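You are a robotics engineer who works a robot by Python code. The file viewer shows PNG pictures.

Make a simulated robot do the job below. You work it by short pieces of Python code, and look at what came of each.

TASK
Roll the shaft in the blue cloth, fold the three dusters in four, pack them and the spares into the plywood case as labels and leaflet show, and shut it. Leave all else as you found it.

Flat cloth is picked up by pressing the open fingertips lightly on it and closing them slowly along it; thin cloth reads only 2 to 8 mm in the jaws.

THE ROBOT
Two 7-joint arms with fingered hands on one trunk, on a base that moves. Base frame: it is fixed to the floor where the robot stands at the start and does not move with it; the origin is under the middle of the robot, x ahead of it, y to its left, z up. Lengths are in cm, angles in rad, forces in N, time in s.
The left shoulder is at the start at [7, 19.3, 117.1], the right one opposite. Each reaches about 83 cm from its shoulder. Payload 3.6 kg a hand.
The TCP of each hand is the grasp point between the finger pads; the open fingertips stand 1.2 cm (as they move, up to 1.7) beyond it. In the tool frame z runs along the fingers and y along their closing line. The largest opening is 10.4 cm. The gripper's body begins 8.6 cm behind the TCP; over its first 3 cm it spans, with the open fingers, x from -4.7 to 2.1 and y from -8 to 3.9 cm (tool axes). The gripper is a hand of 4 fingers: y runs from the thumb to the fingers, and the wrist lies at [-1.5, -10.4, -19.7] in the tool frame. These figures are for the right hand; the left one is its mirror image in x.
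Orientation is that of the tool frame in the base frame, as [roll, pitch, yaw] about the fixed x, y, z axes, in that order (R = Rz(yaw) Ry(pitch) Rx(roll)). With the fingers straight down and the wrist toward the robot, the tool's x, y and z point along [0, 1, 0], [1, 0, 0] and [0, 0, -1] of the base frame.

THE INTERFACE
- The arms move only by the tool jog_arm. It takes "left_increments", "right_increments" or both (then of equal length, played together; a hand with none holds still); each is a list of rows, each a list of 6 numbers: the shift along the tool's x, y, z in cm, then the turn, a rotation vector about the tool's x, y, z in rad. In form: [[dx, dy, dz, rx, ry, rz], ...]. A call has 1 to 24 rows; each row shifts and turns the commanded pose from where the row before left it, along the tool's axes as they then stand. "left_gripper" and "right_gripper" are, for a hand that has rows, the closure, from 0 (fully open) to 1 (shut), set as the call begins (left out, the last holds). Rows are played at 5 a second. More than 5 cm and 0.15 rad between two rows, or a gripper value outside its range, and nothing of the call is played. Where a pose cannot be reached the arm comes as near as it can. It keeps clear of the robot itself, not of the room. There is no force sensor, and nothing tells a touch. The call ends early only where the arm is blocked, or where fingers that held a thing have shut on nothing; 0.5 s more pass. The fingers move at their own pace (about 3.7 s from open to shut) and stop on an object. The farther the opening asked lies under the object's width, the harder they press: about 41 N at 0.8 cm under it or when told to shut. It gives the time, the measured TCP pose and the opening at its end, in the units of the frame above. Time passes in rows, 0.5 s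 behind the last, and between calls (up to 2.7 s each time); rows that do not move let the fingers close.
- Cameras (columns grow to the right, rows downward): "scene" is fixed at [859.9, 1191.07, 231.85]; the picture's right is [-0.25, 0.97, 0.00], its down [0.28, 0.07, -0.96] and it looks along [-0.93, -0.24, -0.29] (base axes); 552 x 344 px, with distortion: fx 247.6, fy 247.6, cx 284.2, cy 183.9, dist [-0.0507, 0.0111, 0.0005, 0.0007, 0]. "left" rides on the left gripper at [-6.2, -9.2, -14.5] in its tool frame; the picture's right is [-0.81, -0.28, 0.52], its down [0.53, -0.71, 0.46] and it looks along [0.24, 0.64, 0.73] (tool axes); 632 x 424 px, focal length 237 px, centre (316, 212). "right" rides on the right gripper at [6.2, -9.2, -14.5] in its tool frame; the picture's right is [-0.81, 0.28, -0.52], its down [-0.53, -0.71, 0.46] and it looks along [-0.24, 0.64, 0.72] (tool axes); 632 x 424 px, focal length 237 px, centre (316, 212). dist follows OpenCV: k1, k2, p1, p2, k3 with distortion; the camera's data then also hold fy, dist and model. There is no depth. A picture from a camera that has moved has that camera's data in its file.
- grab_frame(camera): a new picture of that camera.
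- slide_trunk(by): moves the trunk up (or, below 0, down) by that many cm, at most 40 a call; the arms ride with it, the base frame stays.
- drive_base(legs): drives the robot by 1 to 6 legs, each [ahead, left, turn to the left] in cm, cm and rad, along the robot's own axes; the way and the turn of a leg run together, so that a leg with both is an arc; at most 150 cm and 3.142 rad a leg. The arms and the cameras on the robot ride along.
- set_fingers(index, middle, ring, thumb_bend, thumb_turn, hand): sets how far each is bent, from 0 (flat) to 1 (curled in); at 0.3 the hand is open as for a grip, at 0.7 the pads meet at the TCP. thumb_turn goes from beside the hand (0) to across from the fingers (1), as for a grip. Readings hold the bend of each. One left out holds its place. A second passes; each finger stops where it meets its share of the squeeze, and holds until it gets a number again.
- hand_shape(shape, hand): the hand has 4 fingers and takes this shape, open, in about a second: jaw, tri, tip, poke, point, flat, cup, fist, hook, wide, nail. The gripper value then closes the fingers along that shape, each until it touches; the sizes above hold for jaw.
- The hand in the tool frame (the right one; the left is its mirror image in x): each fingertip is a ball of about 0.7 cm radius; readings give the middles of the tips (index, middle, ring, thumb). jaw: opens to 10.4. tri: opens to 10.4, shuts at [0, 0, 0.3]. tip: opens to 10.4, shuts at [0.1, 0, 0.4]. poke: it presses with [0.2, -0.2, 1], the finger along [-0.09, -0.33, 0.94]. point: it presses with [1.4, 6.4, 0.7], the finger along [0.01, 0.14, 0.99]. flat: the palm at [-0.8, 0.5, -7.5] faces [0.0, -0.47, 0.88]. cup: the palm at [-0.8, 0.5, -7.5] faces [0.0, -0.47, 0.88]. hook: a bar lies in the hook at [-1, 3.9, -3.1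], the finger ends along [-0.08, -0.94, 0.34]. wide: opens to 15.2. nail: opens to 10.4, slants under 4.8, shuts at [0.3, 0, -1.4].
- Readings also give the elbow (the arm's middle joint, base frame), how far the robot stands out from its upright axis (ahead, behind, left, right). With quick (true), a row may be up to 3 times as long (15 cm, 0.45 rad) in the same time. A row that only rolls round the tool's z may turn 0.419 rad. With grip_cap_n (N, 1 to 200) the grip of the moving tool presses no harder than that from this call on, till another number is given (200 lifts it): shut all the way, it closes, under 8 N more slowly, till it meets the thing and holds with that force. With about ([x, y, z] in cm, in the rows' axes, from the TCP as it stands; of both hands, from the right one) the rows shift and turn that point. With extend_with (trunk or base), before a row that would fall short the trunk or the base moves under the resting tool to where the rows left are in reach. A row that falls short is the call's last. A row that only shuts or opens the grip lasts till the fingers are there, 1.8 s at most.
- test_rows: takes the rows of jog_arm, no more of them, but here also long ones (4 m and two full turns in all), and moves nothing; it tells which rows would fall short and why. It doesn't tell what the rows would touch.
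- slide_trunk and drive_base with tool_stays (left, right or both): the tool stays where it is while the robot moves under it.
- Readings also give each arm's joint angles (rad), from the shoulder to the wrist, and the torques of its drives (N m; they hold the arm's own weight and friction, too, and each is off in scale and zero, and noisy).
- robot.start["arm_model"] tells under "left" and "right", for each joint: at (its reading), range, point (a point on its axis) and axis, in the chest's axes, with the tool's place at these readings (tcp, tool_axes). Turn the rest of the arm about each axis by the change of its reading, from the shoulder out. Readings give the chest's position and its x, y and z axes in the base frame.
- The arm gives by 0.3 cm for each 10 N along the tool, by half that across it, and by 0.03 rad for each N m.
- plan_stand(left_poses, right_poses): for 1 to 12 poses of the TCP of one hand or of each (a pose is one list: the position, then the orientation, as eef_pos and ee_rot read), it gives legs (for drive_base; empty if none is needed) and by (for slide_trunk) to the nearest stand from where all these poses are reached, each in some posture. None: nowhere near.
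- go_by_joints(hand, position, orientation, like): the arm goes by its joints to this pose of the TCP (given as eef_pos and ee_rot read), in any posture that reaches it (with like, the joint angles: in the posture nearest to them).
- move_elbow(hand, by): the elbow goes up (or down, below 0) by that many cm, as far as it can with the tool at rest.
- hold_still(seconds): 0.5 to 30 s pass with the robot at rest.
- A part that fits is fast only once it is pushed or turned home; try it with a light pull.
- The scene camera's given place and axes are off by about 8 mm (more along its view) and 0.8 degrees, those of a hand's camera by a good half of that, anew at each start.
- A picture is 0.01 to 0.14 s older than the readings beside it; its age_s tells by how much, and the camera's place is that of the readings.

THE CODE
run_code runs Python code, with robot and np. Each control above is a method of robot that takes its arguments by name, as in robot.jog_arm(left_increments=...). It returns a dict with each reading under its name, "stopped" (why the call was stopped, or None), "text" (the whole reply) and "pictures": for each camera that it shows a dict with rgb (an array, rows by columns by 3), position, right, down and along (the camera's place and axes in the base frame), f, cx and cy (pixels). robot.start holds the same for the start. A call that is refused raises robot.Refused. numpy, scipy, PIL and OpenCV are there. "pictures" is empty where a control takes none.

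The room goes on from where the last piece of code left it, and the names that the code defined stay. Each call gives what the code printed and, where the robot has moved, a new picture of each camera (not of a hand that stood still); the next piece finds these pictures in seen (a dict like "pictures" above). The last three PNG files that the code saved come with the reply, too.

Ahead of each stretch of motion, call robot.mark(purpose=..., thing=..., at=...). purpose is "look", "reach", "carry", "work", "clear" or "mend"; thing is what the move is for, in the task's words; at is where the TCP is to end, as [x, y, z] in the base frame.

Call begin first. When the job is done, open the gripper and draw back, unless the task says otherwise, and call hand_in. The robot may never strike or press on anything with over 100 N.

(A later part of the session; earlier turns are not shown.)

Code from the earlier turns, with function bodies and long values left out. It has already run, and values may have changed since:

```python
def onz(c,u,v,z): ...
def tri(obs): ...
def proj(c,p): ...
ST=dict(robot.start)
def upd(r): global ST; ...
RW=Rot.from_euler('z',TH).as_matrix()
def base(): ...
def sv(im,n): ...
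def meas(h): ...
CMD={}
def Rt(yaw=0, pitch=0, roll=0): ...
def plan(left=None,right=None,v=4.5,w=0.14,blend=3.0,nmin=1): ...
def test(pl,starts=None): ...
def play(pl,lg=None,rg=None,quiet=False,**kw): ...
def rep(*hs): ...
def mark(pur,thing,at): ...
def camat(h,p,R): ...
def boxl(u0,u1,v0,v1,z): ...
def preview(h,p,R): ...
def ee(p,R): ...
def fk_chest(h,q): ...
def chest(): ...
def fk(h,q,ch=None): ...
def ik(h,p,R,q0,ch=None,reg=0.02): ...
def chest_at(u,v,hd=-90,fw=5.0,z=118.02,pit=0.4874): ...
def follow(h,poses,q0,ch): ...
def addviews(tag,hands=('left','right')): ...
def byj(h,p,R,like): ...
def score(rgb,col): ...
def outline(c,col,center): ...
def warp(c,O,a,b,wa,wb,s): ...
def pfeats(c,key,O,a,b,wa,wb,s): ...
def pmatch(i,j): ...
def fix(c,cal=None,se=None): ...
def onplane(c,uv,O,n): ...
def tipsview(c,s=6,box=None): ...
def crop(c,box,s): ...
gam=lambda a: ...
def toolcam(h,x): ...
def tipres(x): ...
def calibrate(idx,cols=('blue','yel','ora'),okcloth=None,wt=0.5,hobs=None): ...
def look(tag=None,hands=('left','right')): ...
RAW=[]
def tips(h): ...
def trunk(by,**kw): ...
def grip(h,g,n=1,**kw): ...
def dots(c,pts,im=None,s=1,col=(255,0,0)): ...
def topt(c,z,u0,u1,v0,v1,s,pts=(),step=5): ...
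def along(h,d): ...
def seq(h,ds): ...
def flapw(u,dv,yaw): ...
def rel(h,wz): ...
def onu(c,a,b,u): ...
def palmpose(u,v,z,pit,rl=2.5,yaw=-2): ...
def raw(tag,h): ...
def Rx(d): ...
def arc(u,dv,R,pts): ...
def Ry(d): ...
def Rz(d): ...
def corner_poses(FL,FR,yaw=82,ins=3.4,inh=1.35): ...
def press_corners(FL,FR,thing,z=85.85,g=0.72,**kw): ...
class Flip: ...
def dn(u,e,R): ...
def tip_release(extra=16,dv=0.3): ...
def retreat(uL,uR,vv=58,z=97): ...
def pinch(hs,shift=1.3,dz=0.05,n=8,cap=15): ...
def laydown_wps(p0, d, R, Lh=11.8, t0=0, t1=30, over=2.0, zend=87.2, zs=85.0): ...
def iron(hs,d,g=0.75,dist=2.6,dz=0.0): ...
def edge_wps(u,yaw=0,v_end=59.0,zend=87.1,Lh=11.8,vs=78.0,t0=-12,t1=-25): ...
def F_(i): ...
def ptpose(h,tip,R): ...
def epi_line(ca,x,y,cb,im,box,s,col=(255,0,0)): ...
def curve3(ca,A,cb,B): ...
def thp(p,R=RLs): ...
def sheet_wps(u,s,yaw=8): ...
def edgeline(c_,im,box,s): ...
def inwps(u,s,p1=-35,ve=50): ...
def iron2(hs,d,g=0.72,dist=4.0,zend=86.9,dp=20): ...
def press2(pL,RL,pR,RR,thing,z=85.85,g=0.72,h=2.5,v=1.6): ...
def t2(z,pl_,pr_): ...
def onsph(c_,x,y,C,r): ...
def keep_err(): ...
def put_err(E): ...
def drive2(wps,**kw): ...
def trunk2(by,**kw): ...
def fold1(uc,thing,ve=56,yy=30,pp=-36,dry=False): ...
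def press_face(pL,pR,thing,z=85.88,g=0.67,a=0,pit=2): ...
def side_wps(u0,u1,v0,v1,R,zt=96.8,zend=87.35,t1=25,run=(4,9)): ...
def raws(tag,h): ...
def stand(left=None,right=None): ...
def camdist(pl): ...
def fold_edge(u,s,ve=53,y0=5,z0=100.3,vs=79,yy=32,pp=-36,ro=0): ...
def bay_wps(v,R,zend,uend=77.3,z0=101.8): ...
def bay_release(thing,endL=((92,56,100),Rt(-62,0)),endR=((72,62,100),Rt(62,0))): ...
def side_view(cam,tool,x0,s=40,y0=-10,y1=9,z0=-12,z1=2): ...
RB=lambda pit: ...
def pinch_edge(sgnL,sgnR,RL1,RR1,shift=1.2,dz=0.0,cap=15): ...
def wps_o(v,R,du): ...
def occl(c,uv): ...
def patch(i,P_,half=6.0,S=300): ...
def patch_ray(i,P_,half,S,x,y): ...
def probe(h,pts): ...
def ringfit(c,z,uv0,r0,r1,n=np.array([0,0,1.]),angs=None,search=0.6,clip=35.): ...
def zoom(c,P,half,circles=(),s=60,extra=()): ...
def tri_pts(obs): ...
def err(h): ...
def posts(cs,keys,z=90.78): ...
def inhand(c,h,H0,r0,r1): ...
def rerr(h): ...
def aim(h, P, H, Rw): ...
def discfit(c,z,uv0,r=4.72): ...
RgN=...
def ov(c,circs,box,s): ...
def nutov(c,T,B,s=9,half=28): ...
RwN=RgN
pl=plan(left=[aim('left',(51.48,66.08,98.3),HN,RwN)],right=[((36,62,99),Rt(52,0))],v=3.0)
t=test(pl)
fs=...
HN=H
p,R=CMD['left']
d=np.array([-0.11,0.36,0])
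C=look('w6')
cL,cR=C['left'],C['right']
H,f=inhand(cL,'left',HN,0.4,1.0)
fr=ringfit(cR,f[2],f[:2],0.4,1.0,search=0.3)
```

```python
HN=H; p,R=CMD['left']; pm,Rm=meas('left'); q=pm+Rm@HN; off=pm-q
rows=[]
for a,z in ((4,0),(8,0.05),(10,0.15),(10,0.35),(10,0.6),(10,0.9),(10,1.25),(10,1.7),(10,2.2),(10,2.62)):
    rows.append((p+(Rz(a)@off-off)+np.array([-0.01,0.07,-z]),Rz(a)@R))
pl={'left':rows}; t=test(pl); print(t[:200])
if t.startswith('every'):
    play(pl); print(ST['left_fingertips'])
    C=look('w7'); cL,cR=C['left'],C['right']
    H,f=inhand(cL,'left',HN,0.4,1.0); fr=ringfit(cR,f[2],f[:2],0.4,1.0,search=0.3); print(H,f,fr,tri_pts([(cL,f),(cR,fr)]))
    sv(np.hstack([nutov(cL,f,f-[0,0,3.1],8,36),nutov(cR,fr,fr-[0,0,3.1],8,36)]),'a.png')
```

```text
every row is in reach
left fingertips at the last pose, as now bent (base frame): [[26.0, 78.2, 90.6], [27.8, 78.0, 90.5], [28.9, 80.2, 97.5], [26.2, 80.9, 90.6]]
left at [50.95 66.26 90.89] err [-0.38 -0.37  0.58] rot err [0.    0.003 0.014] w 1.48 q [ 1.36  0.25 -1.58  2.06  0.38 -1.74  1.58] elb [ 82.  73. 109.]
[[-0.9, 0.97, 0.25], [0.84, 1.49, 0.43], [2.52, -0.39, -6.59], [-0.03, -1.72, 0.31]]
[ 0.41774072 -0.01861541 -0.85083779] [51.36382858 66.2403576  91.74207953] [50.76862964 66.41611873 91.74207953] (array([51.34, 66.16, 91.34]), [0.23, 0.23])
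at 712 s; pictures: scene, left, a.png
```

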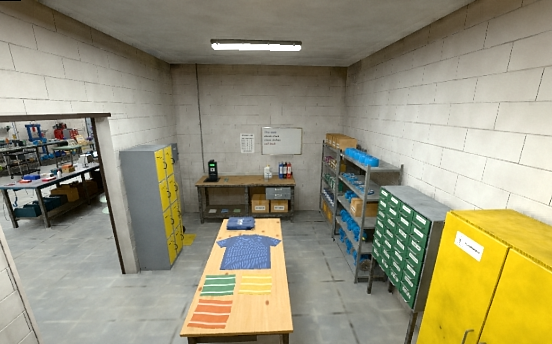

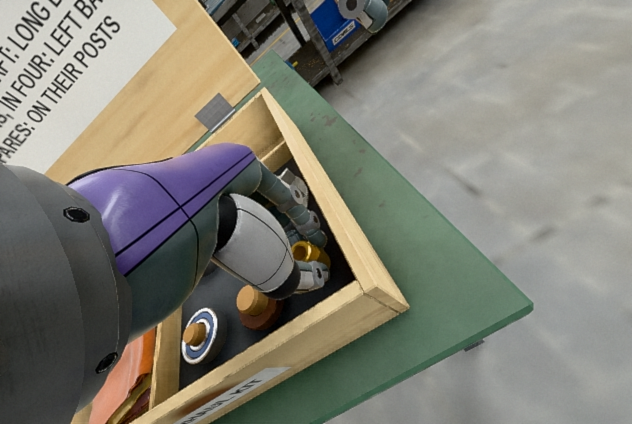

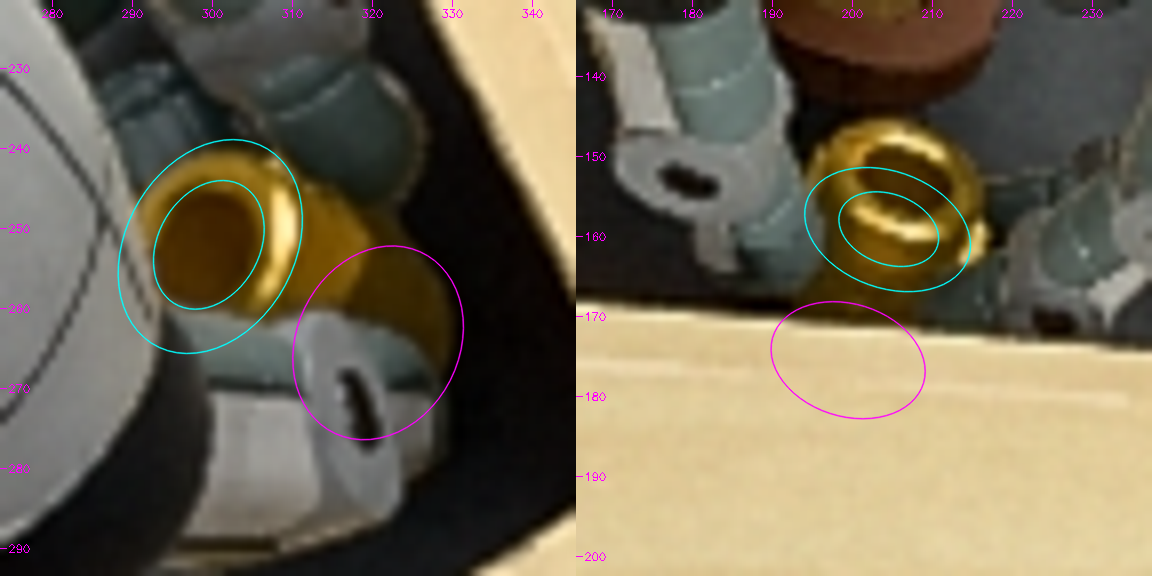

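```python
mark('clear','brass nut',(66,60,104))
p,R=CMD['left']
play({'left':[(p+np.array([0.0,0,-d]),R) for d in (0.1,0.18,0.18,0.18)]},lg=0.71); print(ST['left_fingertips'])
if ST['left_width']>2.6:
    p,R=CMD['left']
    pl=plan(left=[(p+np.array([0,0,6.5]),R),((74,58,105),Rt(-30,0))],v=3.0,blend=2.0); t=test(pl); print(t[:80]); print([a[0].round(1).tolist() for a in pl['left']][:4])
    play(pl)
    C=look('w8'); sv(C['left']['rgb'],'a.png'); sv(C['right']['rgb'],'b.png')
    P_=np.array([[68.5,26,119.]]); rows=[]
    for i,r_ in enumerate(RAW):
        c=fix(r_); zz=((P_-c['position'])@c['along'])[0]; uv=proj(c,P_)[0]
        if zz>0 and 5<uv[0]<627 and 5<uv[1]<419 and not occl(c,uv): rows.append((round(float(c['position'][1]),1),round(float(c['position'][0])),round(float(c['position'][2])),i,r_['tag'],r_['hand'],uv.round().tolist()))
    print(len(rows)); [print(r_) for r_ in sorted(rows)[:25]]
```

```text
left at [50.96 66.31 90.74] err [-0.37 -0.32  0.61] rot err [0.    0.004 0.014] w 2.91 q [ 1.36  0.25 -1.58  2.06  0.37 -1.73  1.58] elb [ 82.  73. 108.]
[[-0.89, 2.15, 0.44], [0.89, 2.25, 0.39], [2.5, -0.58, -5.84], [0.01, -2.3, 0.31]]
every row is in reach
left fingertips at the last pose, as now bent (base frame)
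[[51.3, 66.6, 91.6], [51.3, 66.6, 94.4], [52.4, 66.2, 96.9], [54.9, 65.3, 98.0]]
left at [ 73.85  57.97 105.39] err [-0.15 -0.03  0.39] rot err [0.002 0.011 0.012] w 2.98 q [ 1.59  1.09 -1.18  2.17  1.17 -1.18  0.58] elb [104.  83. 120.]
40
(58.9, 67, 104, 222, 'r6', 'left', [180.0, 8.0])
(62.0, 142, 116, 242, 's4', 'left', [92.0, 54.0])
(62.0, 197, 117, 258, 't5', 'left', [139.0, 9.0])
(62.2, 107, 116, 244, 's5', 'left', [7.0, 133.0])
(62.3, 107, 116, 204, 'k1', 'left', [5.0, 135.0])
(63.6, 180, 114, 200, 'p10', 'left', [119.0, 17.0])
(63.8, 164, 114, 148, 'y45', 'left', [103.0, 31.0])
(63.8, 164, 114, 150, 'y46', 'left', [103.0, 31.0])
(64.3, 199, 96, 176, 'o9', 'left', [227.0, 109.0])
(65.4, 102, 115, 248, 's7', 'left', [59.0, 43.0])
(66.0, 97, 115, 208, 'k3', 'left', [63.0, 35.0])
(66.0, 97, 115, 210, 'r0', 'left', [63.0, 35.0])
(66.2, 81, 119, 292, 'u14', 'left', [136.0, 23.0])
(66.2, 159, 112, 112, 'y27', 'left', [626.0, 124.0])
(66.4, 64, 115, 281, 'u8', 'right', [612.0, 87.0])
(67.7, 52, 119, 293, 'u14', 'right', [490.0, 35.0])
(68.2, 78, 115, 314, 'v11', 'left', [80.0, 12.0])
(68.9, 150, 104, 98, 'y20', 'left', [69.0, 9.0])
(69.3, 73, 120, 330, 'w8', 'left', [123.0, 62.0])
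(70.7, 49, 118, 223, 'r6', 'right', [509.0, 37.0])
(70.7, 49, 118, 225, 'r7', 'right', [510.0, 37.0])
(70.7, 49, 118, 227, 'r8', 'right', [509.0, 37.0])
(70.7, 49, 118, 233, 'r11', 'right', [509.0, 37.0])
(70.7, 58, 117, 265, 't8', 'right', [564.0, 87.0])
(70.8, 49, 118, 229, 'r9', 'right', [509.0, 37.0])
at 716 s; pictures: scene, left, a.png, b.png
```

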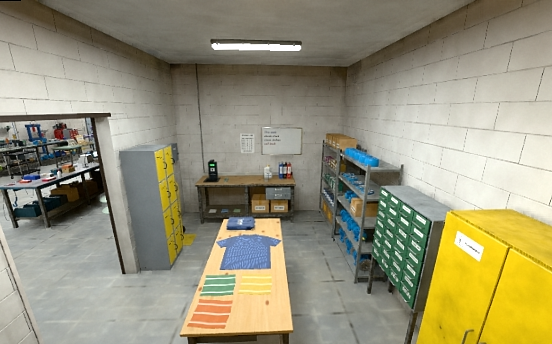

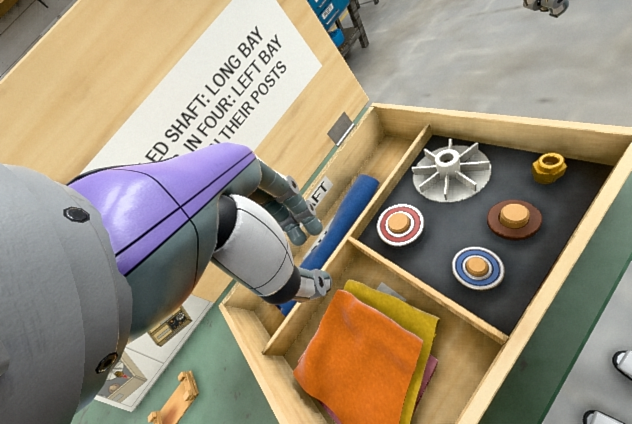

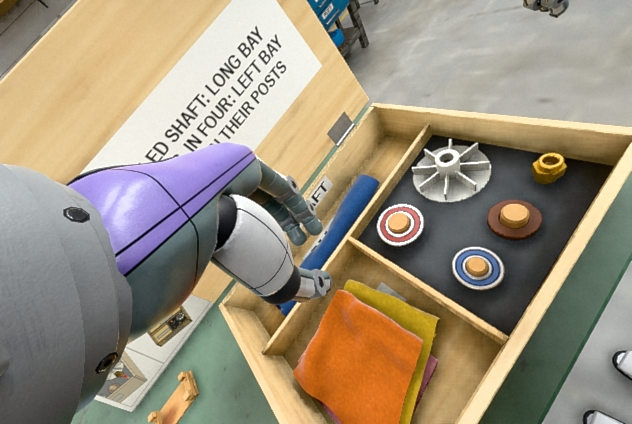

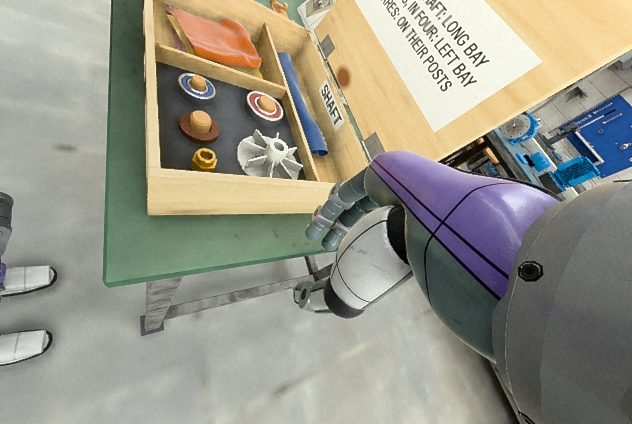

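```python
cL,cR=C['left'],C['right']
for k,P_,z,r0_,r1_ in (('red',(64.25,55.3),90.0,1.9,3.0),('blue',(65.0,65.2),89.8,1.4,2.3),('imp',(54,56.6),91.9,0.55,1.3),('nut',(51.47,66.1),91.5,0.4,1.0)):
    a=ringfit(cL,z,P_,r0_,r1_,search=0.3); b=ringfit(cR,z,P_,r0_,r1_,search=0.3); print(k,tri_pts([(cL,a),(cR,b)]))
sv(np.hstack([crop(cL,(360,110,600,320),3.4),crop(cR,(150,0,340,200),3.57)[:714]]),'a.png')
sv(np.vstack([np.hstack([crop(fix(RAW[242]),(0,0,260,200),2.6),crop(fix(RAW[244]),(0,0,260,200),2.6)]),np.hstack([crop(fix(RAW[176]),(150,40,410,240),2.6),crop(fix(RAW[112]),(372,20,632,220),2.6)])]),'b.png')
```

```text
red (array([64.28, 55.32, 89.98]), [0.06, 0.06])
blue (array([65.02, 65.22, 89.79]), [0.07, 0.07])
imp (array([54.06, 56.58, 91.88]), [0.06, 0.06])
nut (array([51.54, 66.16, 91.53]), [0.04, 0.04])
at 716 s; pictures: a.png, b.png
```

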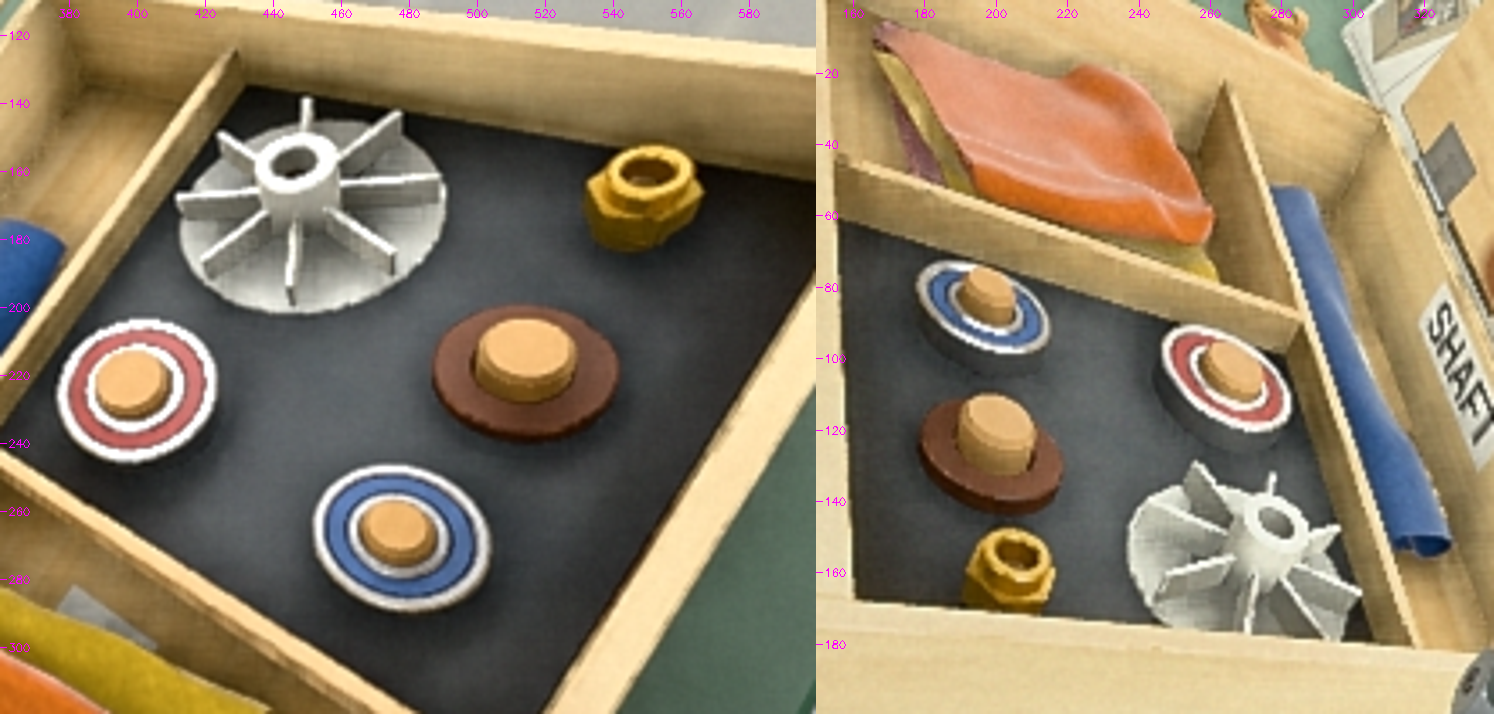

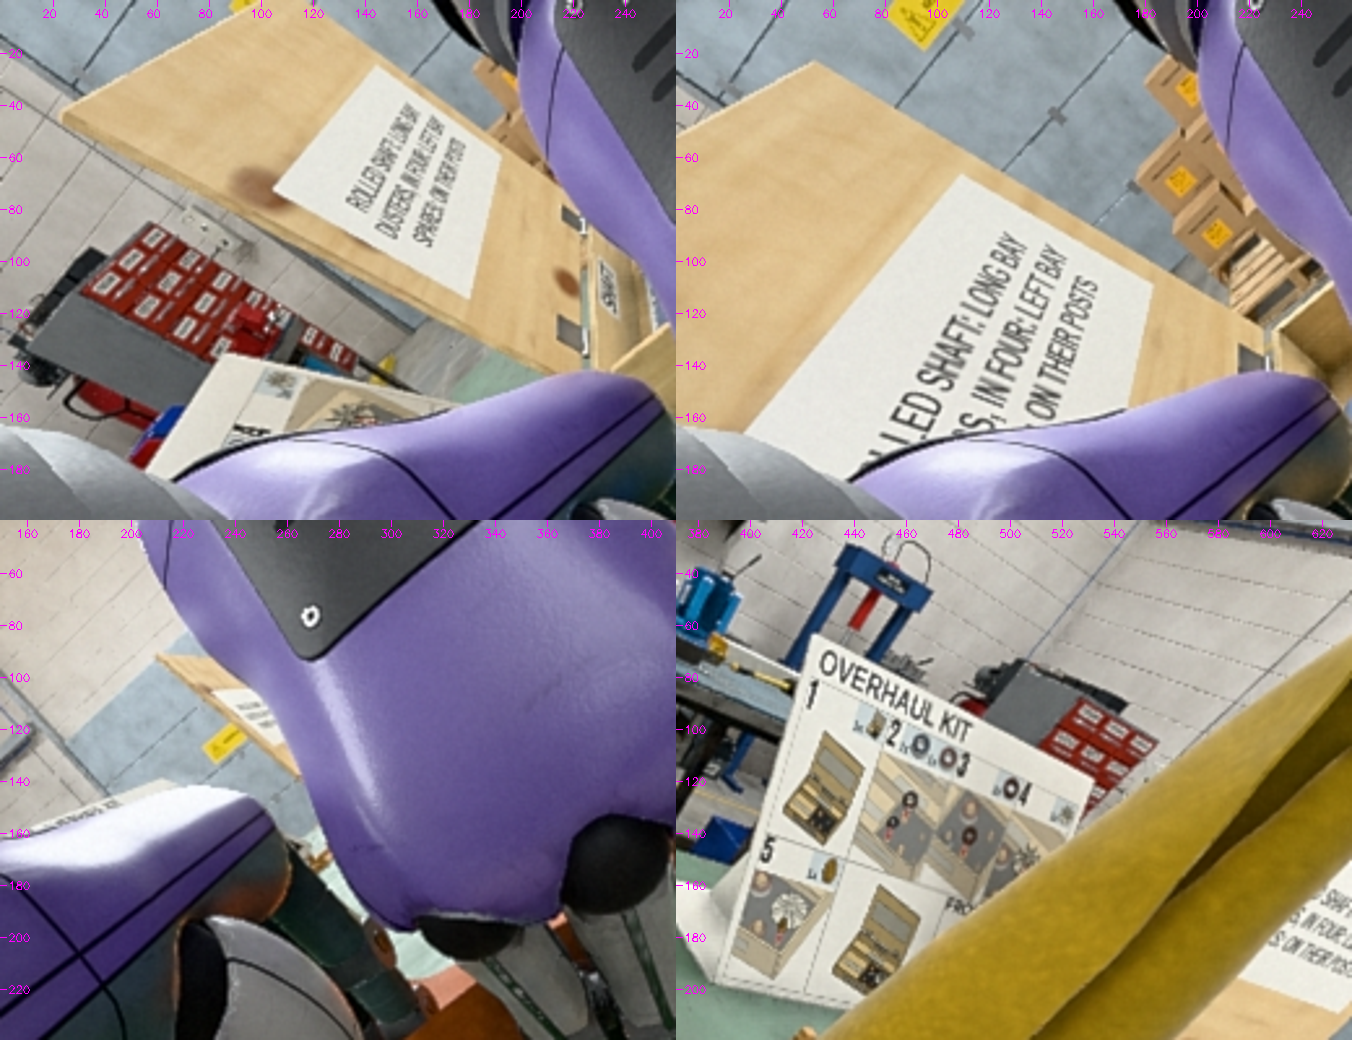

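```python
c5R=raws('v5','right'); c5L=raws('v5','left'); c11R=raws('v11','right'); cw5L=raws('w5','left'); cwR=raws('w1','right'); ct8L=raws('t8','left'); cu11=raws('u11','left')
row1=np.hstack([crop(cL,(320,95,385,160),5.2),crop(cR,(300,20,365,85),5.2),crop(cR,(350,120,415,185),5.2),crop(cwR,(375,295,440,360),5.2)])
row2=np.hstack([crop(c5R,(567,15,632,80),5.2),crop(c5L,(10,0,75,65),5.2),crop(cu11,(65,0,130,65),5.2),crop(raws('s5','left'),(20,0,85,65),5.2)])
sv(np.vstack([row1,row2]),'a.png'); sv(crop(fix(RAW[0]),(405,0,580,150),7),'b.png')
```

```text
at 716 s; pictures: a.png, b.png
```

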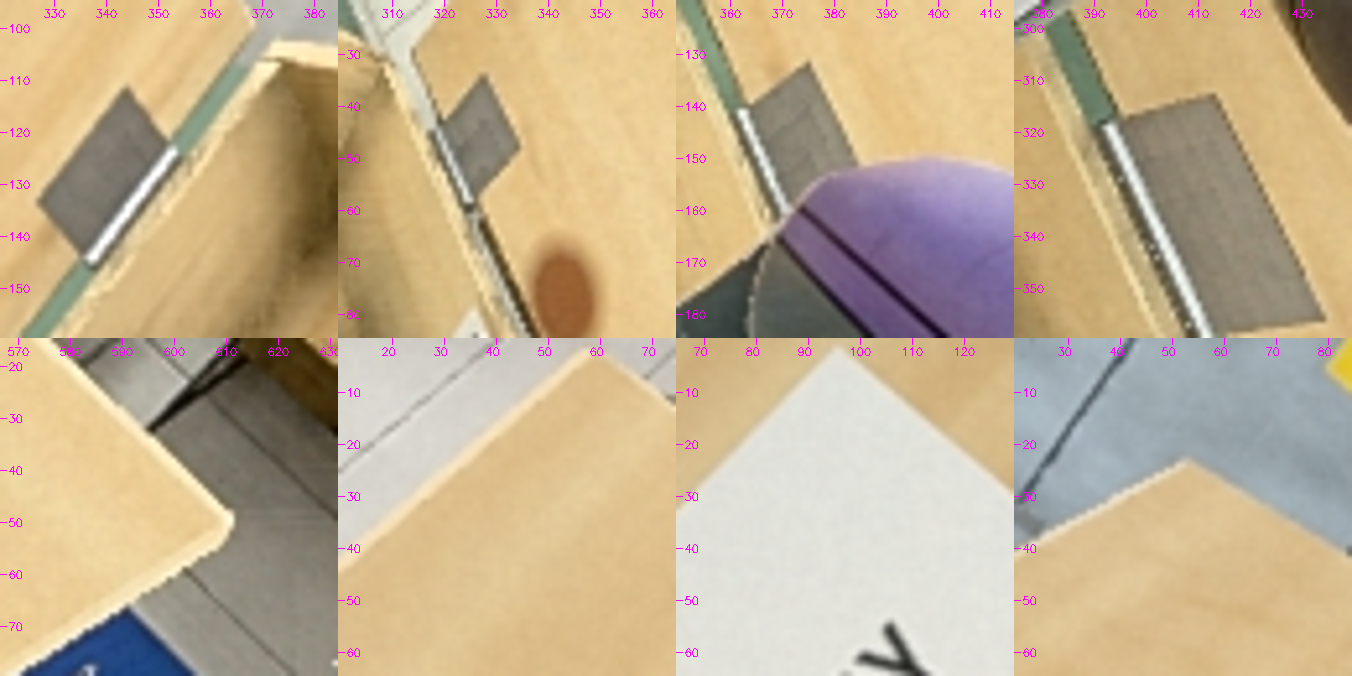

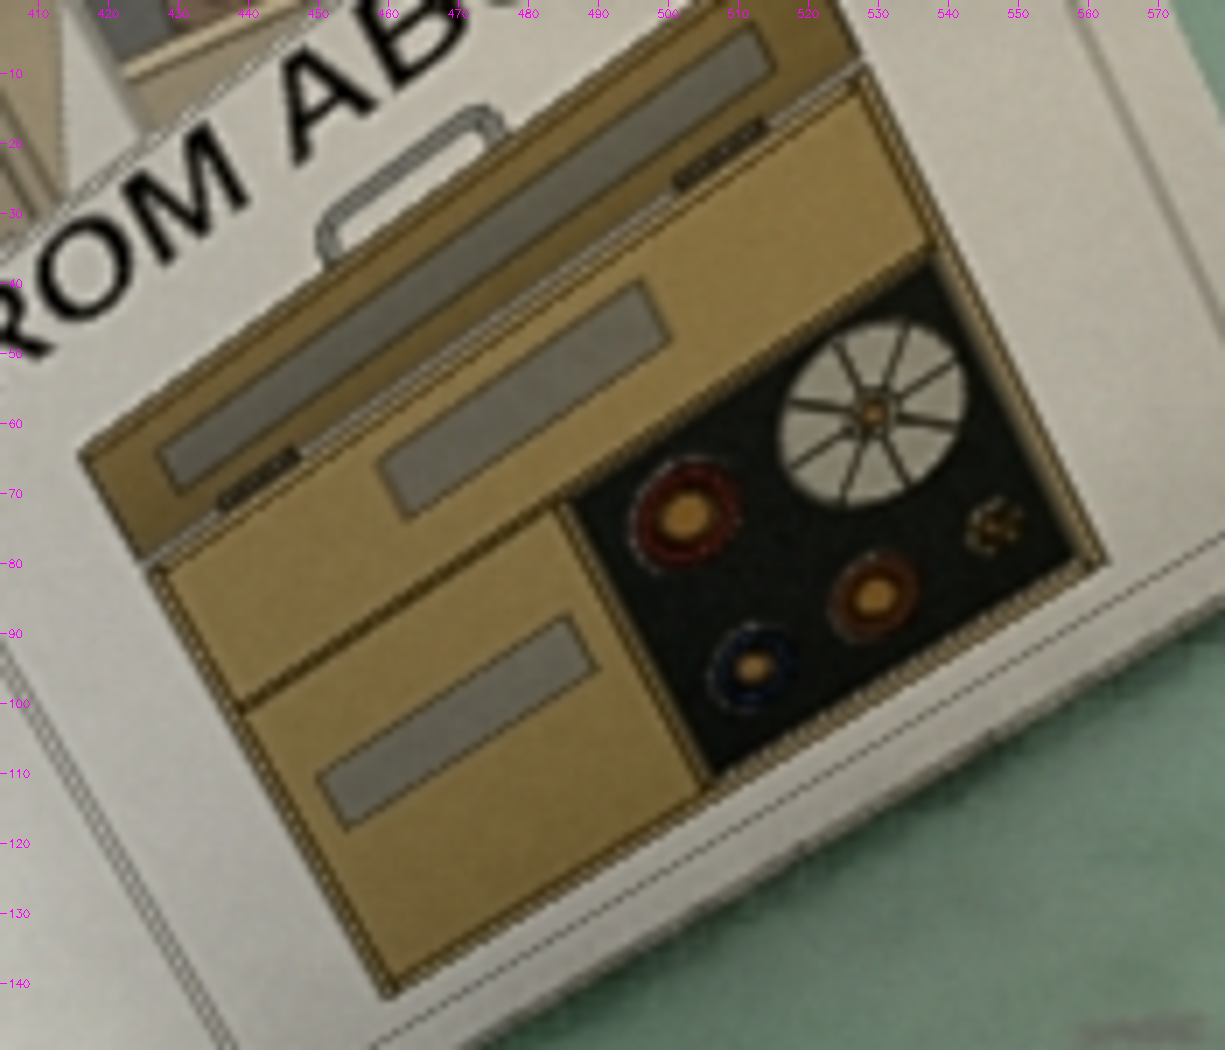

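```python
s5L=raws('s5','left'); s4L=raws('s4','left')
print('top right inner',tri([(c5R,609,50),(c5L,58.5,3.8),(s5L,53,23.8)]))
print('top left inner',tri([(s4L,25,41.5),(fix(RAW[176]),212,91)]))
print('right barrel left end',tri([(cL,337,145),(cR,362.5,141)]))
print('left barrel left end',tri([(cR,318,45),(cwR,393,319)]))
print('right barrel right end',onz(cL,353,124,93.0))
print('lid bottom left inner',tri([(cR,314,30),(cwR,385,296.5)]))
print('leaf top',tri([(cL,326.5,133.5),(cR,375,131.5)]),tri([(cR,328,34),(cwR,413,312.5)]))
sv(np.hstack([topt(cL,92.7,44,94,34,74,14,step=5),topt(cR,92.7,44,94,34,74,14,step=5)]),'a.png')
```

```text
top right inner (array([ 46.63,  32.36, 124.07]), [0.12, 0.09, 0.08])
top left inner (array([ 91.2 ,  32.36, 123.49]), [0.33, 0.33])
right barrel left end (array([56.99, 39.4 , 93.27]), [0.14, 0.14])
left barrel left end (array([84.91, 38.62, 93.18]), [0.02, 0.02])
right barrel right end [52.10651679 39.42893654 93.        ]
lid bottom left inner (array([87.91, 39.39, 94.36]), [0.01, 0.01])
leaf top (array([57.02, 38.63, 95.92]), [0.06, 0.06]) (array([84.98, 37.78, 95.94]), [0.07, 0.07])
at 716 s; pictures: a.png
```

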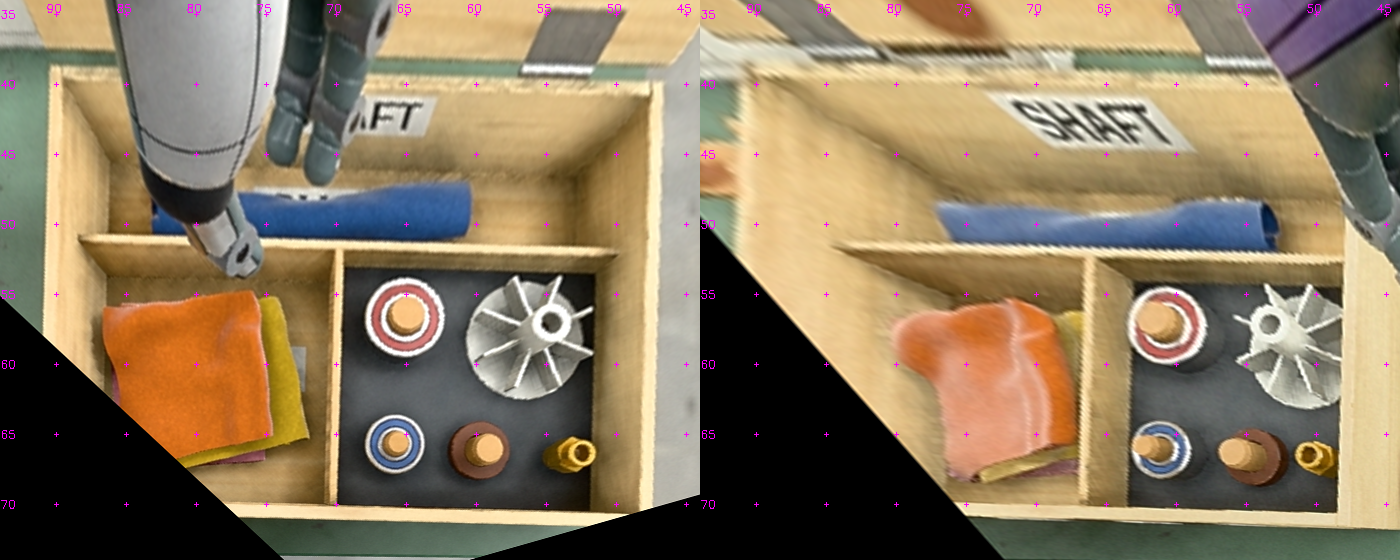

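```python
YAW=-1.6; HU=83.0; HG=np.array([HU,38.5,92.9]); LL=32.0
ev=Rz(YAW)@np.array([0,1.,0]); ez=np.array([0,0,1.])
TH=np.array([0,-2.45,0.3])  # thumb tip in the tool at the fork opening
def lidpose(th,p,depth,n,dyaw=0):
    t=np.radians(th); er=np.cos(t)*ev+np.sin(t)*ez; en=-np.sin(t)*ev+np.cos(t)*ez
    R=Rt(YAW+dyaw,p); return HG+(LL-depth)*er+n*en-R@TH,R
PROF=np.array([[103,12,3.2,-1.75],[92,14,2.9,-1.3],[80,18,2.6,-0.9],[60,25,2.3,-0.8],[45,32,2.1,-0.85],[30,39,1.9,-1.0],[15,46,1.6,-1.2],[6.5,50,1.4,-1.35]])
def prof(th): return lidpose(th,*[np.interp(-th,-PROF[:,0],PROF[:,k]) for k in (1,2,3)])
arc=[prof(th) for th in np.linspace(103,6.5,20)]
above=lidpose(103,12,-3.5,-1.75)
print(above[0].round(1),arc[0][0].round(1),arc[-1][0].round(1))
way=[(np.array([80,50,119.]),Rt(-15,8)),(np.array([83,39,129.]),Rt(-4,12)),above]
print(test({'left':way+arc}))
q=np.array(ST['left_joint angles'])
for w_ in way+arc[::2]+[arc[-1]]:
    q,e=ik('left',w_[0],w_[1],q); print(w_[0].round(1),q.round(2),round(e,2),fk('left',q)[2][3].round(0))
```

```text
[ 82.8  29.9 128.7] [ 82.8  31.4 122.2] [83.8 67.7 97.1]
left hand would fall short: row 16, 17, 18, 19, 20, 21, 22, 23 (row 16: joint 4 at its end (1 is at the shoulder); short by 2.6 cm and 0.035 rad; another posture of the arm reaches the last pose; with extend_with the robot looks for a place from which the rows are in reach)
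left fingertips at the last pose, as now bent (base frame): [[56.5, 89.4, 98.8], [58.1, 89.9, 98.8], [57.8, 96.5, 100.4], [56.4, 92.5, 95.4]]
[ 80.  50. 119.] [ 1.84  1.04 -1.06  1.89  1.25 -1.34  0.56] 0.0 [103.  81. 125.]
[ 83.  39. 129.] [ 2.08  0.73 -1.1   1.29  1.15 -1.38  0.42] 0.0 [ 96.  75. 130.]
[ 82.8  29.9 128.7] [ 2.17  0.35 -1.13  0.51  1.13 -1.19  0.1 ] 0.0 [ 85.  70. 134.]
[ 82.8  31.4 122.2] [ 2.    0.55 -1.15  0.94  1.08 -1.17  0.33] 0.0 [ 91.  72. 128.]
[ 82.9  36.1 122.9] [ 1.96  0.73 -1.14  1.31  1.05 -1.24  0.5 ] 0.0 [ 96.  74. 127.]
[ 83.1  41.  122.9] [ 1.91  0.9  -1.11  1.63  1.01 -1.27  0.65] 0.0 [100.  78. 126.]
[ 83.2  46.  121.9] [ 1.85  1.06 -1.09  1.91  0.97 -1.26  0.8 ] 0.0 [103.  82. 125.]
[ 83.3  50.9 120.1] [ 1.78  1.23 -1.09  2.17  0.89 -1.21  0.94] 0.0 [106.  87. 124.]
[ 83.5  55.4 117.4] [ 1.69  1.41 -1.12  2.4   0.72 -1.12  1.12] 0.0 [108.  92. 124.]
[ 83.6  59.4 113.9] [ 0.51  1.6  -0.16  2.51  0.49 -0.91  1.31] 1.7 [108.  97. 126.]
[ 83.7  62.8 109.7] [-0.15  2.57 -0.42  2.51 -0.74 -1.18  2.95] 4.02 [ 95.  85. 146.]
[ 83.8  65.4 105. ] [-0.67  2.57 -0.36  2.51 -0.81 -1.82  2.85] 3.34 [ 95.  76. 136.]
[83.8 67.2 99.8] [-0.96  2.45 -0.16  2.51 -0.84 -2.01  2.61] 0.28 [ 98.  76. 128.]
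[83.8 67.7 97.1] [-1.12  2.36 -0.04  2.43 -0.93 -2.01  2.51] 0.0 [ 99.  77. 124.]
at 716 s; pictures: scene
```

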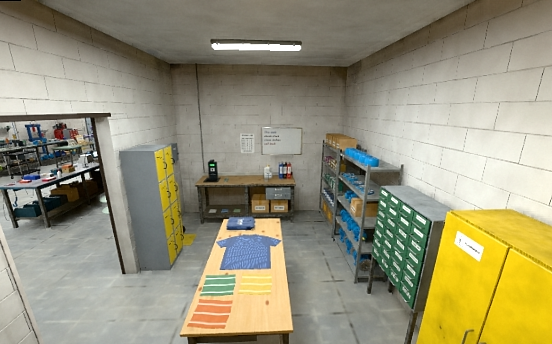

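```python
def final_rows(R):
    E=HG+LL*ev+np.array([0,0,-0.2])  # front top edge of the wall
    pts=[E-1.4*ev+0.95*ez,E-0.7*ev+0.92*ez,E+0.9*ez]+[E+0.9*(np.sin(a)*ev+np.cos(a)*ez) for a in np.radians([25,50,72,90])]+[E+1.5*ev-0.1*ez,E+3*ev+0.2*ez]
    return [(p_-R@TH,R) for p_ in pts]
for back in (13,16):
    sh=np.array([0,-back,0])
    arc2=[prof(th) for th in np.linspace(76,6.5,12)]+final_rows(Rt(YAW,50))[::4]
    print(back,test({'left':way[:2]+[(p_+sh,R_) for p_,R_ in arc2]}).split('\n')[0][:300])
    q=np.array([2.0,0.55,-1.15,0.94,1.08,-1.17,0.33])
    for w_ in arc2[::2]:
        q,e=ik('left',w_[0]+sh,w_[1],q); print((w_[0]).round(1),q.round(2),round(e,2),(fk('left',q)[2][3]-sh).round(0))
```

```text
13 every row is in reach
[ 83.2  44.3 122.4] [ 1.94  0.65 -1.14  1.13  0.99 -1.07  0.44] 0.0 [ 94.  86. 127.]
[ 83.3  50.4 120.3] [ 1.81  0.89 -1.12  1.59  0.87 -1.08  0.69] 0.0 [100.  91. 124.]
[ 83.5  56.  116.9] [ 1.65  1.09 -1.11  1.94  0.68 -1.02  0.93] 0.0 [104.  96. 122.]
[ 83.6  60.8 112.3] [ 1.45  1.26 -1.12  2.18  0.34 -0.93  1.22] 0.0 [106. 101. 120.]
[ 83.7  64.6 106.8] [ 1.2   1.34 -1.18  2.29 -0.16 -0.9   1.57] 0.0 [107. 104. 119.]
[ 83.8  67.  100.4] [ 0.99  1.32 -1.27  2.24 -0.67 -0.95  1.9 ] 0.0 [107. 106. 117.]
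[83.8 67.7 95.7] [ 0.88  1.24 -1.32  2.12 -0.93 -1.    2.06] 0.0 [106. 105. 114.]
[83.9 72.1 95. ] [ 0.8   1.3  -1.37  2.2  -1.03 -1.09  2.11] 0.0 [107. 107. 115.]
16 every row is in reach
[ 83.2  44.3 122.4] [ 1.97  0.53 -1.15  0.88  1.03 -1.    0.31] 0.0 [ 91.  87. 128.]
[ 83.3  50.4 120.3] [ 1.83  0.8  -1.13  1.44  0.88 -1.03  0.62] 0.0 [ 98.  92. 124.]
[ 83.5  56.  116.9] [ 1.66  1.01 -1.1   1.81  0.68 -0.99  0.87] 0.0 [102.  97. 121.]
[ 83.6  60.8 112.3] [ 1.44  1.17 -1.09  2.07  0.37 -0.91  1.15] 0.0 [105. 102. 119.]
[ 83.7  64.6 106.8] [ 1.18  1.26 -1.1   2.19 -0.1  -0.85  1.49] 0.0 [106. 106. 118.]
[ 83.8  67.  100.4] [ 0.95  1.24 -1.15  2.15 -0.61 -0.88  1.83] 0.0 [106. 107. 115.]
[83.8 67.7 95.7] [ 0.84  1.17 -1.19  2.03 -0.89 -0.91  2.01] 0.0 [105. 108. 113.]
[83.9 72.1 95. ] [ 0.75  1.25 -1.23  2.13 -0.98 -1.    2.06] 0.0 [106. 110. 114.]
at 716 s; pictures: scene
```

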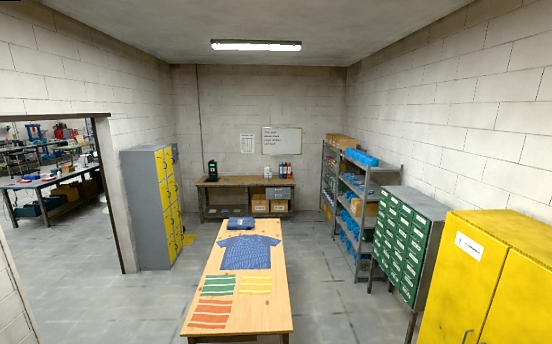

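```python
mark('reach','lid of the plywood case',arc[0][0])
above=lidpose(103,12,-2.2,-1.75)
pl=plan(left=[(np.array([80,48,120.]),Rt(-15,8)),(np.array([82.8,37.5,128.5]),Rt(-4,12)),above],v=4.0,blend=4); t=test(pl); print(t[:200]); print([a[0].round(1).tolist() for a in pl['left']][-6:])
if t.startswith('every'):
    play(pl,lg=0.67); print(tips('left').round(2))
    C=look('x1'); cL=C['left']; sv(cL['rgb'],'a.png')
    sv(topt(cL,124.05,60,92,22,42,30,tips('left')[[0,1,3]],step=2),'b.png')
```

```text
every row is in reach
left fingertips at the last pose, as now bent (base frame): [[68.6, 53.3, 127.7], [70.2, 53.8, 127.7], [70.6, 58.2, 132.9], [68.1, 57.7, 126.9]]
[[80.6, 45.8, 121.8], [81.4, 42.8, 124.2], [82.2, 39.7, 126.6], [82.7, 36.1, 128.0], [82.8, 32.1, 127.7], [82.8, 30.2, 127.4]]
left at [ 83.16  30.31 127.74] err [0.39 0.13 0.32] rot err [0.007 0.008 0.012] w 3.34 q [ 2.13  0.39 -1.07  0.61  1.07 -1.22  0.15] elb [ 87.  70. 132.]
[[ 82.15  27.77 127.88]
 [ 83.92  27.84 127.82]
 [ 85.73  32.01 132.93]
 [ 83.33  32.71 127.03]]
at 718 s; pictures: scene, left, a.png, b.png
```

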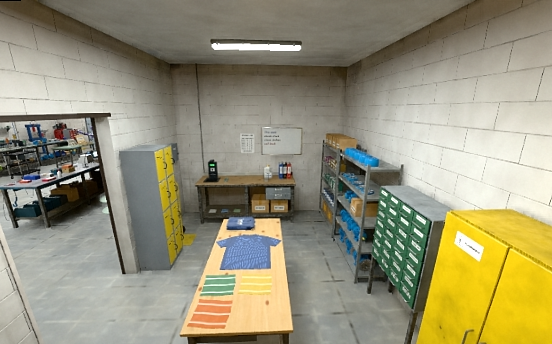

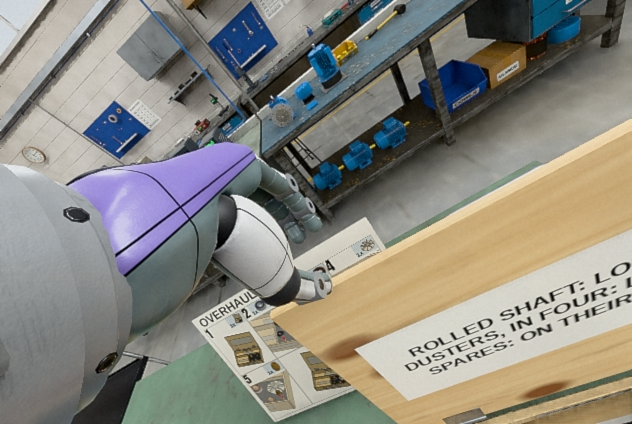

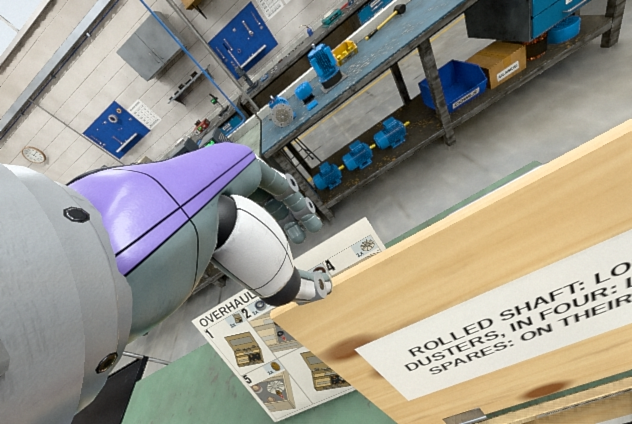

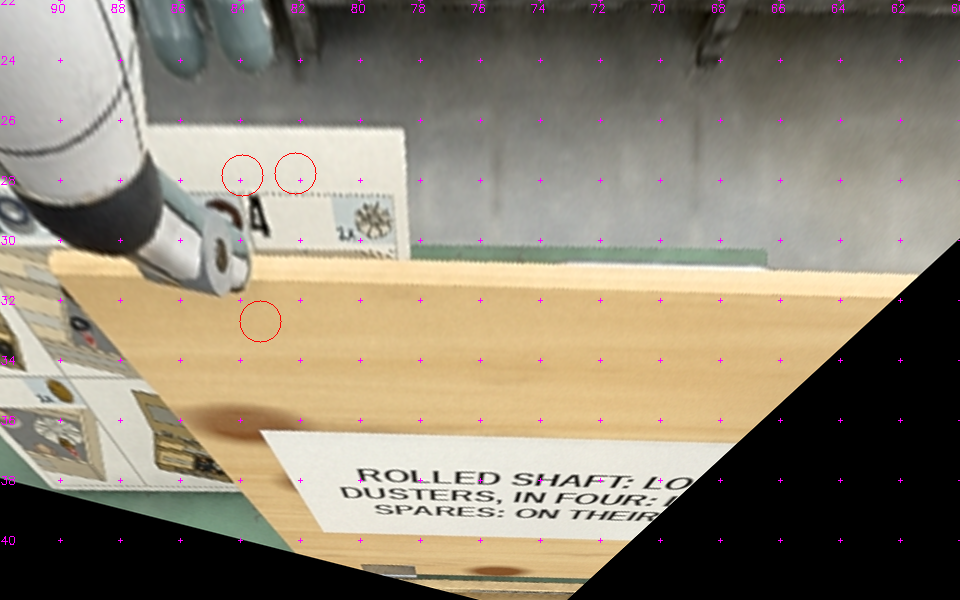

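```python
pl=plan(left=[aim('left',arc[0][0],np.zeros(3),arc[0][1])],v=2.0); play(pl); print(tips('left').round(2))
C=look('x2'); sv(C['left']['rgb'],'c.png')
mark('work','lid of the plywood case',(83.9,72,95))
b=base(); r=drive2([(b[0],b[1]+13,b[2])]); print(tips('left').round(2),ST['left_fingertips'])
C=look('x3'); sv(C['left']['rgb'],'a.png'); sv(C['right']['rgb'],'b.png')
```

```text
left at [ 82.73  31.33 122.04] err [0.32 0.06 0.2 ] rot err [-0.002  0.005  0.017] w 3.34 q [ 1.98  0.55 -1.13  0.96  1.05 -1.17  0.34] elb [ 91.  72. 128.]
[[ 81.69  28.95 122.11]
 [ 83.47  28.86 122.17]
 [ 85.26  33.1  127.22]
 [ 82.93  33.72 121.29]]
Traceback (most recent call last):
  File "code272", line 5, in <module>
    b=base(); r=drive2([(b[0],b[1]+13,b[2])]); print(tips('left').round(2),ST['left_fingertips'])
  File "code6", line 19, in base
    x,y,h=ST['robot x, y, heading']; p=U([x,y,0]); return np.array([p[0],p[1],np.degrees(wrap(h-TH))]).round(1)
                                                          ~~~~~~~~^^^^^^^^^^^^^^^^^^^^^^^^^^^^^^^^^^^^
ValueError: setting an array element with a sequence. The requested array has an inhomogeneous shape after 1 dimensions. The detected shape was (3,) + inhomogeneous part.
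at 719 s; pictures: scene, left, c.png
```

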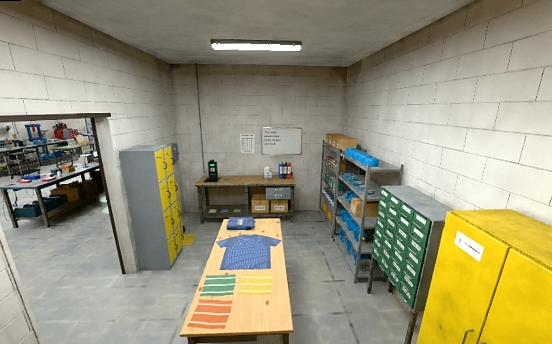

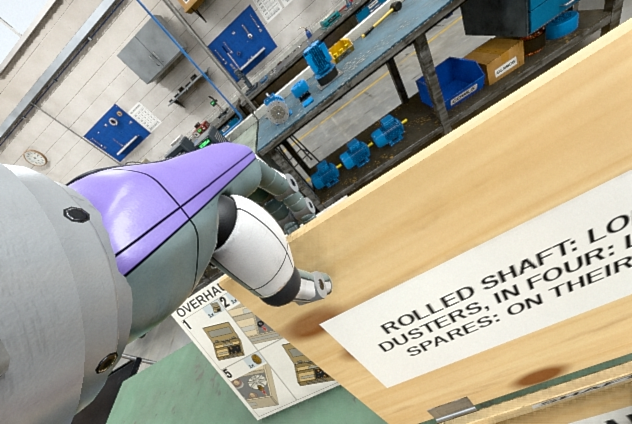

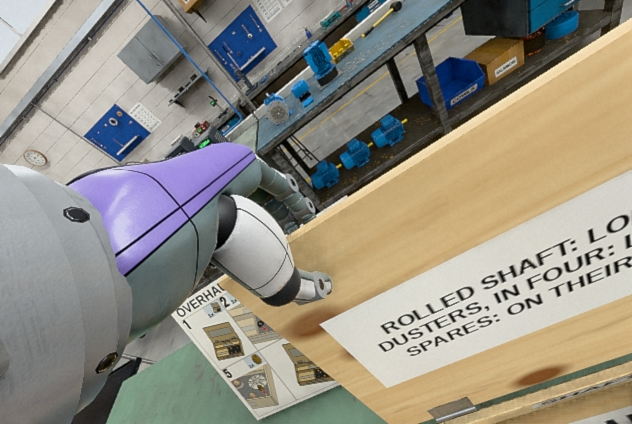

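```python
THB=np.array([0,-2.45,0.3]); TH=float(np.arctan2(RW[1,0],RW[0,0])); print(np.degrees(TH),base())
def lidpose(th,p,depth,n,dyaw=0):
    t=np.radians(th); er=np.cos(t)*ev+np.sin(t)*ez; en=-np.sin(t)*ev+np.cos(t)*ez
    R=Rt(YAW+dyaw,p); return HG+(LL-depth)*er+n*en-R@THB,R
def final_rows(R):
    E=HG+LL*ev+np.array([0,0,-0.2])
    pts=[E-1.4*ev+0.95*ez,E-0.7*ev+0.92*ez,E+0.9*ez]+[E+0.9*(np.sin(a)*ev+np.cos(a)*ez) for a in np.radians([25,50,72,90])]+[E+1.5*ev-0.1*ez,E+3*ev+0.2*ez]
    return [(p_-R@THB,R) for p_ in pts]
mark('work','lid of the plywood case',(83.9,72,95))
cb=raws('x2','right')
pl=plan(left=[aim('left',(82.9,34.8,121.9),np.zeros(3),Rt(YAW,15))],v=0.9); play(pl); print(tips('left').round(2),ST['left_fingertips'])
C=look('x3'); sv(C['left']['rgb'],'a.png')
sv(np.clip(np.abs(np.asarray(C['right']['rgb']).astype(int)-np.asarray(cb['rgb']).astype(int))*3,0,255).astype(np.uint8),'b.png')
```

```text
19.0 [ 57.8 104.2 -89.5]
left at [ 82.85  34.72 121.99] err [ 0.26 -0.02  0.29] rot err [0.003 0.01  0.014] w 3.42 q [ 1.92  0.7  -1.1   1.26  1.02 -1.2   0.47] elb [ 95.  74. 126.]
[[ 81.81  32.22 122.22]
 [ 83.57  32.25 122.2 ]
 [ 85.43  36.66 127.08]
 [ 83.06  37.08 121.15]] [[-0.96, 2.5, 0.42], [0.8, 2.42, 0.41], [2.5, -0.66, -5.45], [0.14, -2.5, 0.21]]
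at 721 s; pictures: scene, left, a.png, b.png
```

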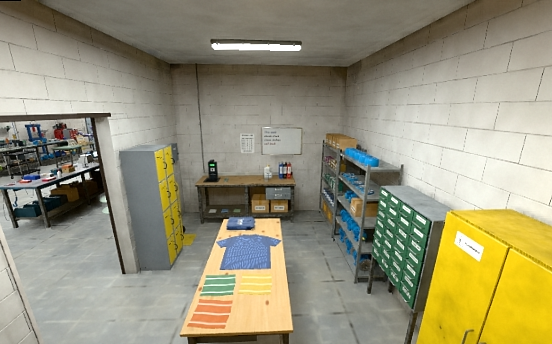

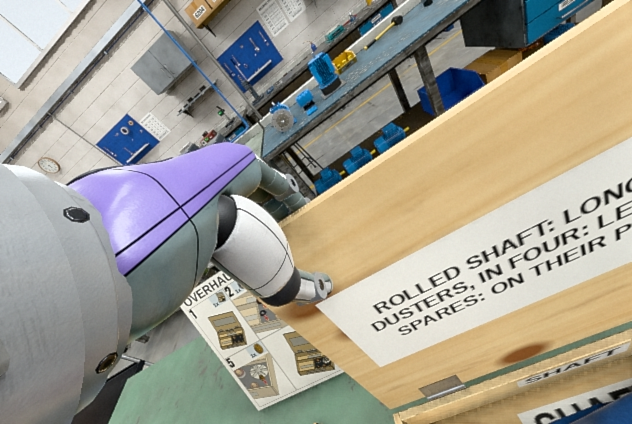

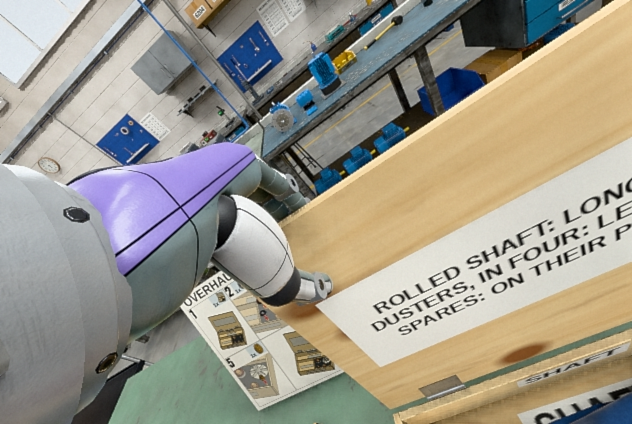

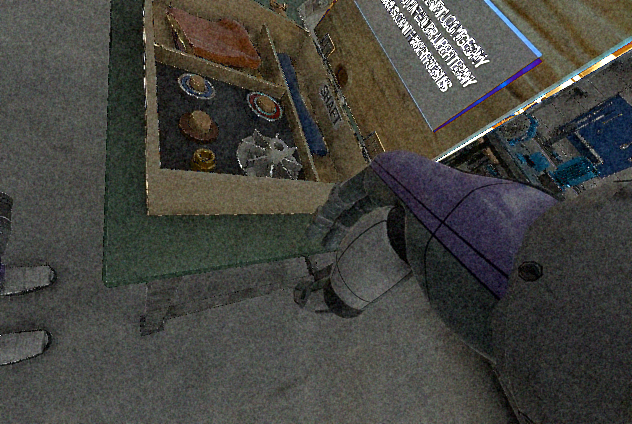

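```python
E_=keep_err(); r=upd(robot.drive_base(legs=[[-12.5,0,0]])); put_err(E_); print(r.get('stopped'),base()); rep(); tp=tips('left'); print(tp.round(2),ST['left_fingertips'])
d_=tp[3]-HG; print('thumb r, angle',np.hypot(d_@ev,d_[2]).round(2),np.degrees(np.arctan2(d_[2],d_@ev)).round(1))
C=look('x4'); sv(C['left']['rgb'],'a.png'); sv(C['right']['rgb'],'b.png')
```

```text
None [ 57.9 116.6 -90. ]
left at [ 82.72  47.34 121.99] err [ 0.26 -0.02  0.29] rot err [0.003 0.01  0.014] w 3.48 q [ 1.92  0.7  -1.1   1.26  1.02 -1.21  0.48] elb [ 95.  86. 126.]
right at [35.9  74.51 99.37] err [-0.   -0.06  0.36] rot err [-0.013  0.002 -0.016] w 3.29 q [ 1.15  1.31 -0.92  2.13  1.46 -0.94 -0.16] elb [  9. 103. 119.]
[[ 81.82  44.84 122.22]
 [ 83.56  44.85 122.2 ]
 [ 85.31  49.27 127.09]
 [ 82.76  49.81 121.11]] [[-0.82, 2.5, 0.42], [0.92, 2.43, 0.41], [2.5, -0.66, -5.45], [-0.03, -2.61, 0.23]]
thumb r, angle 30.39 68.2
at 726 s; pictures: scene, right, left, a.png, b.png
```

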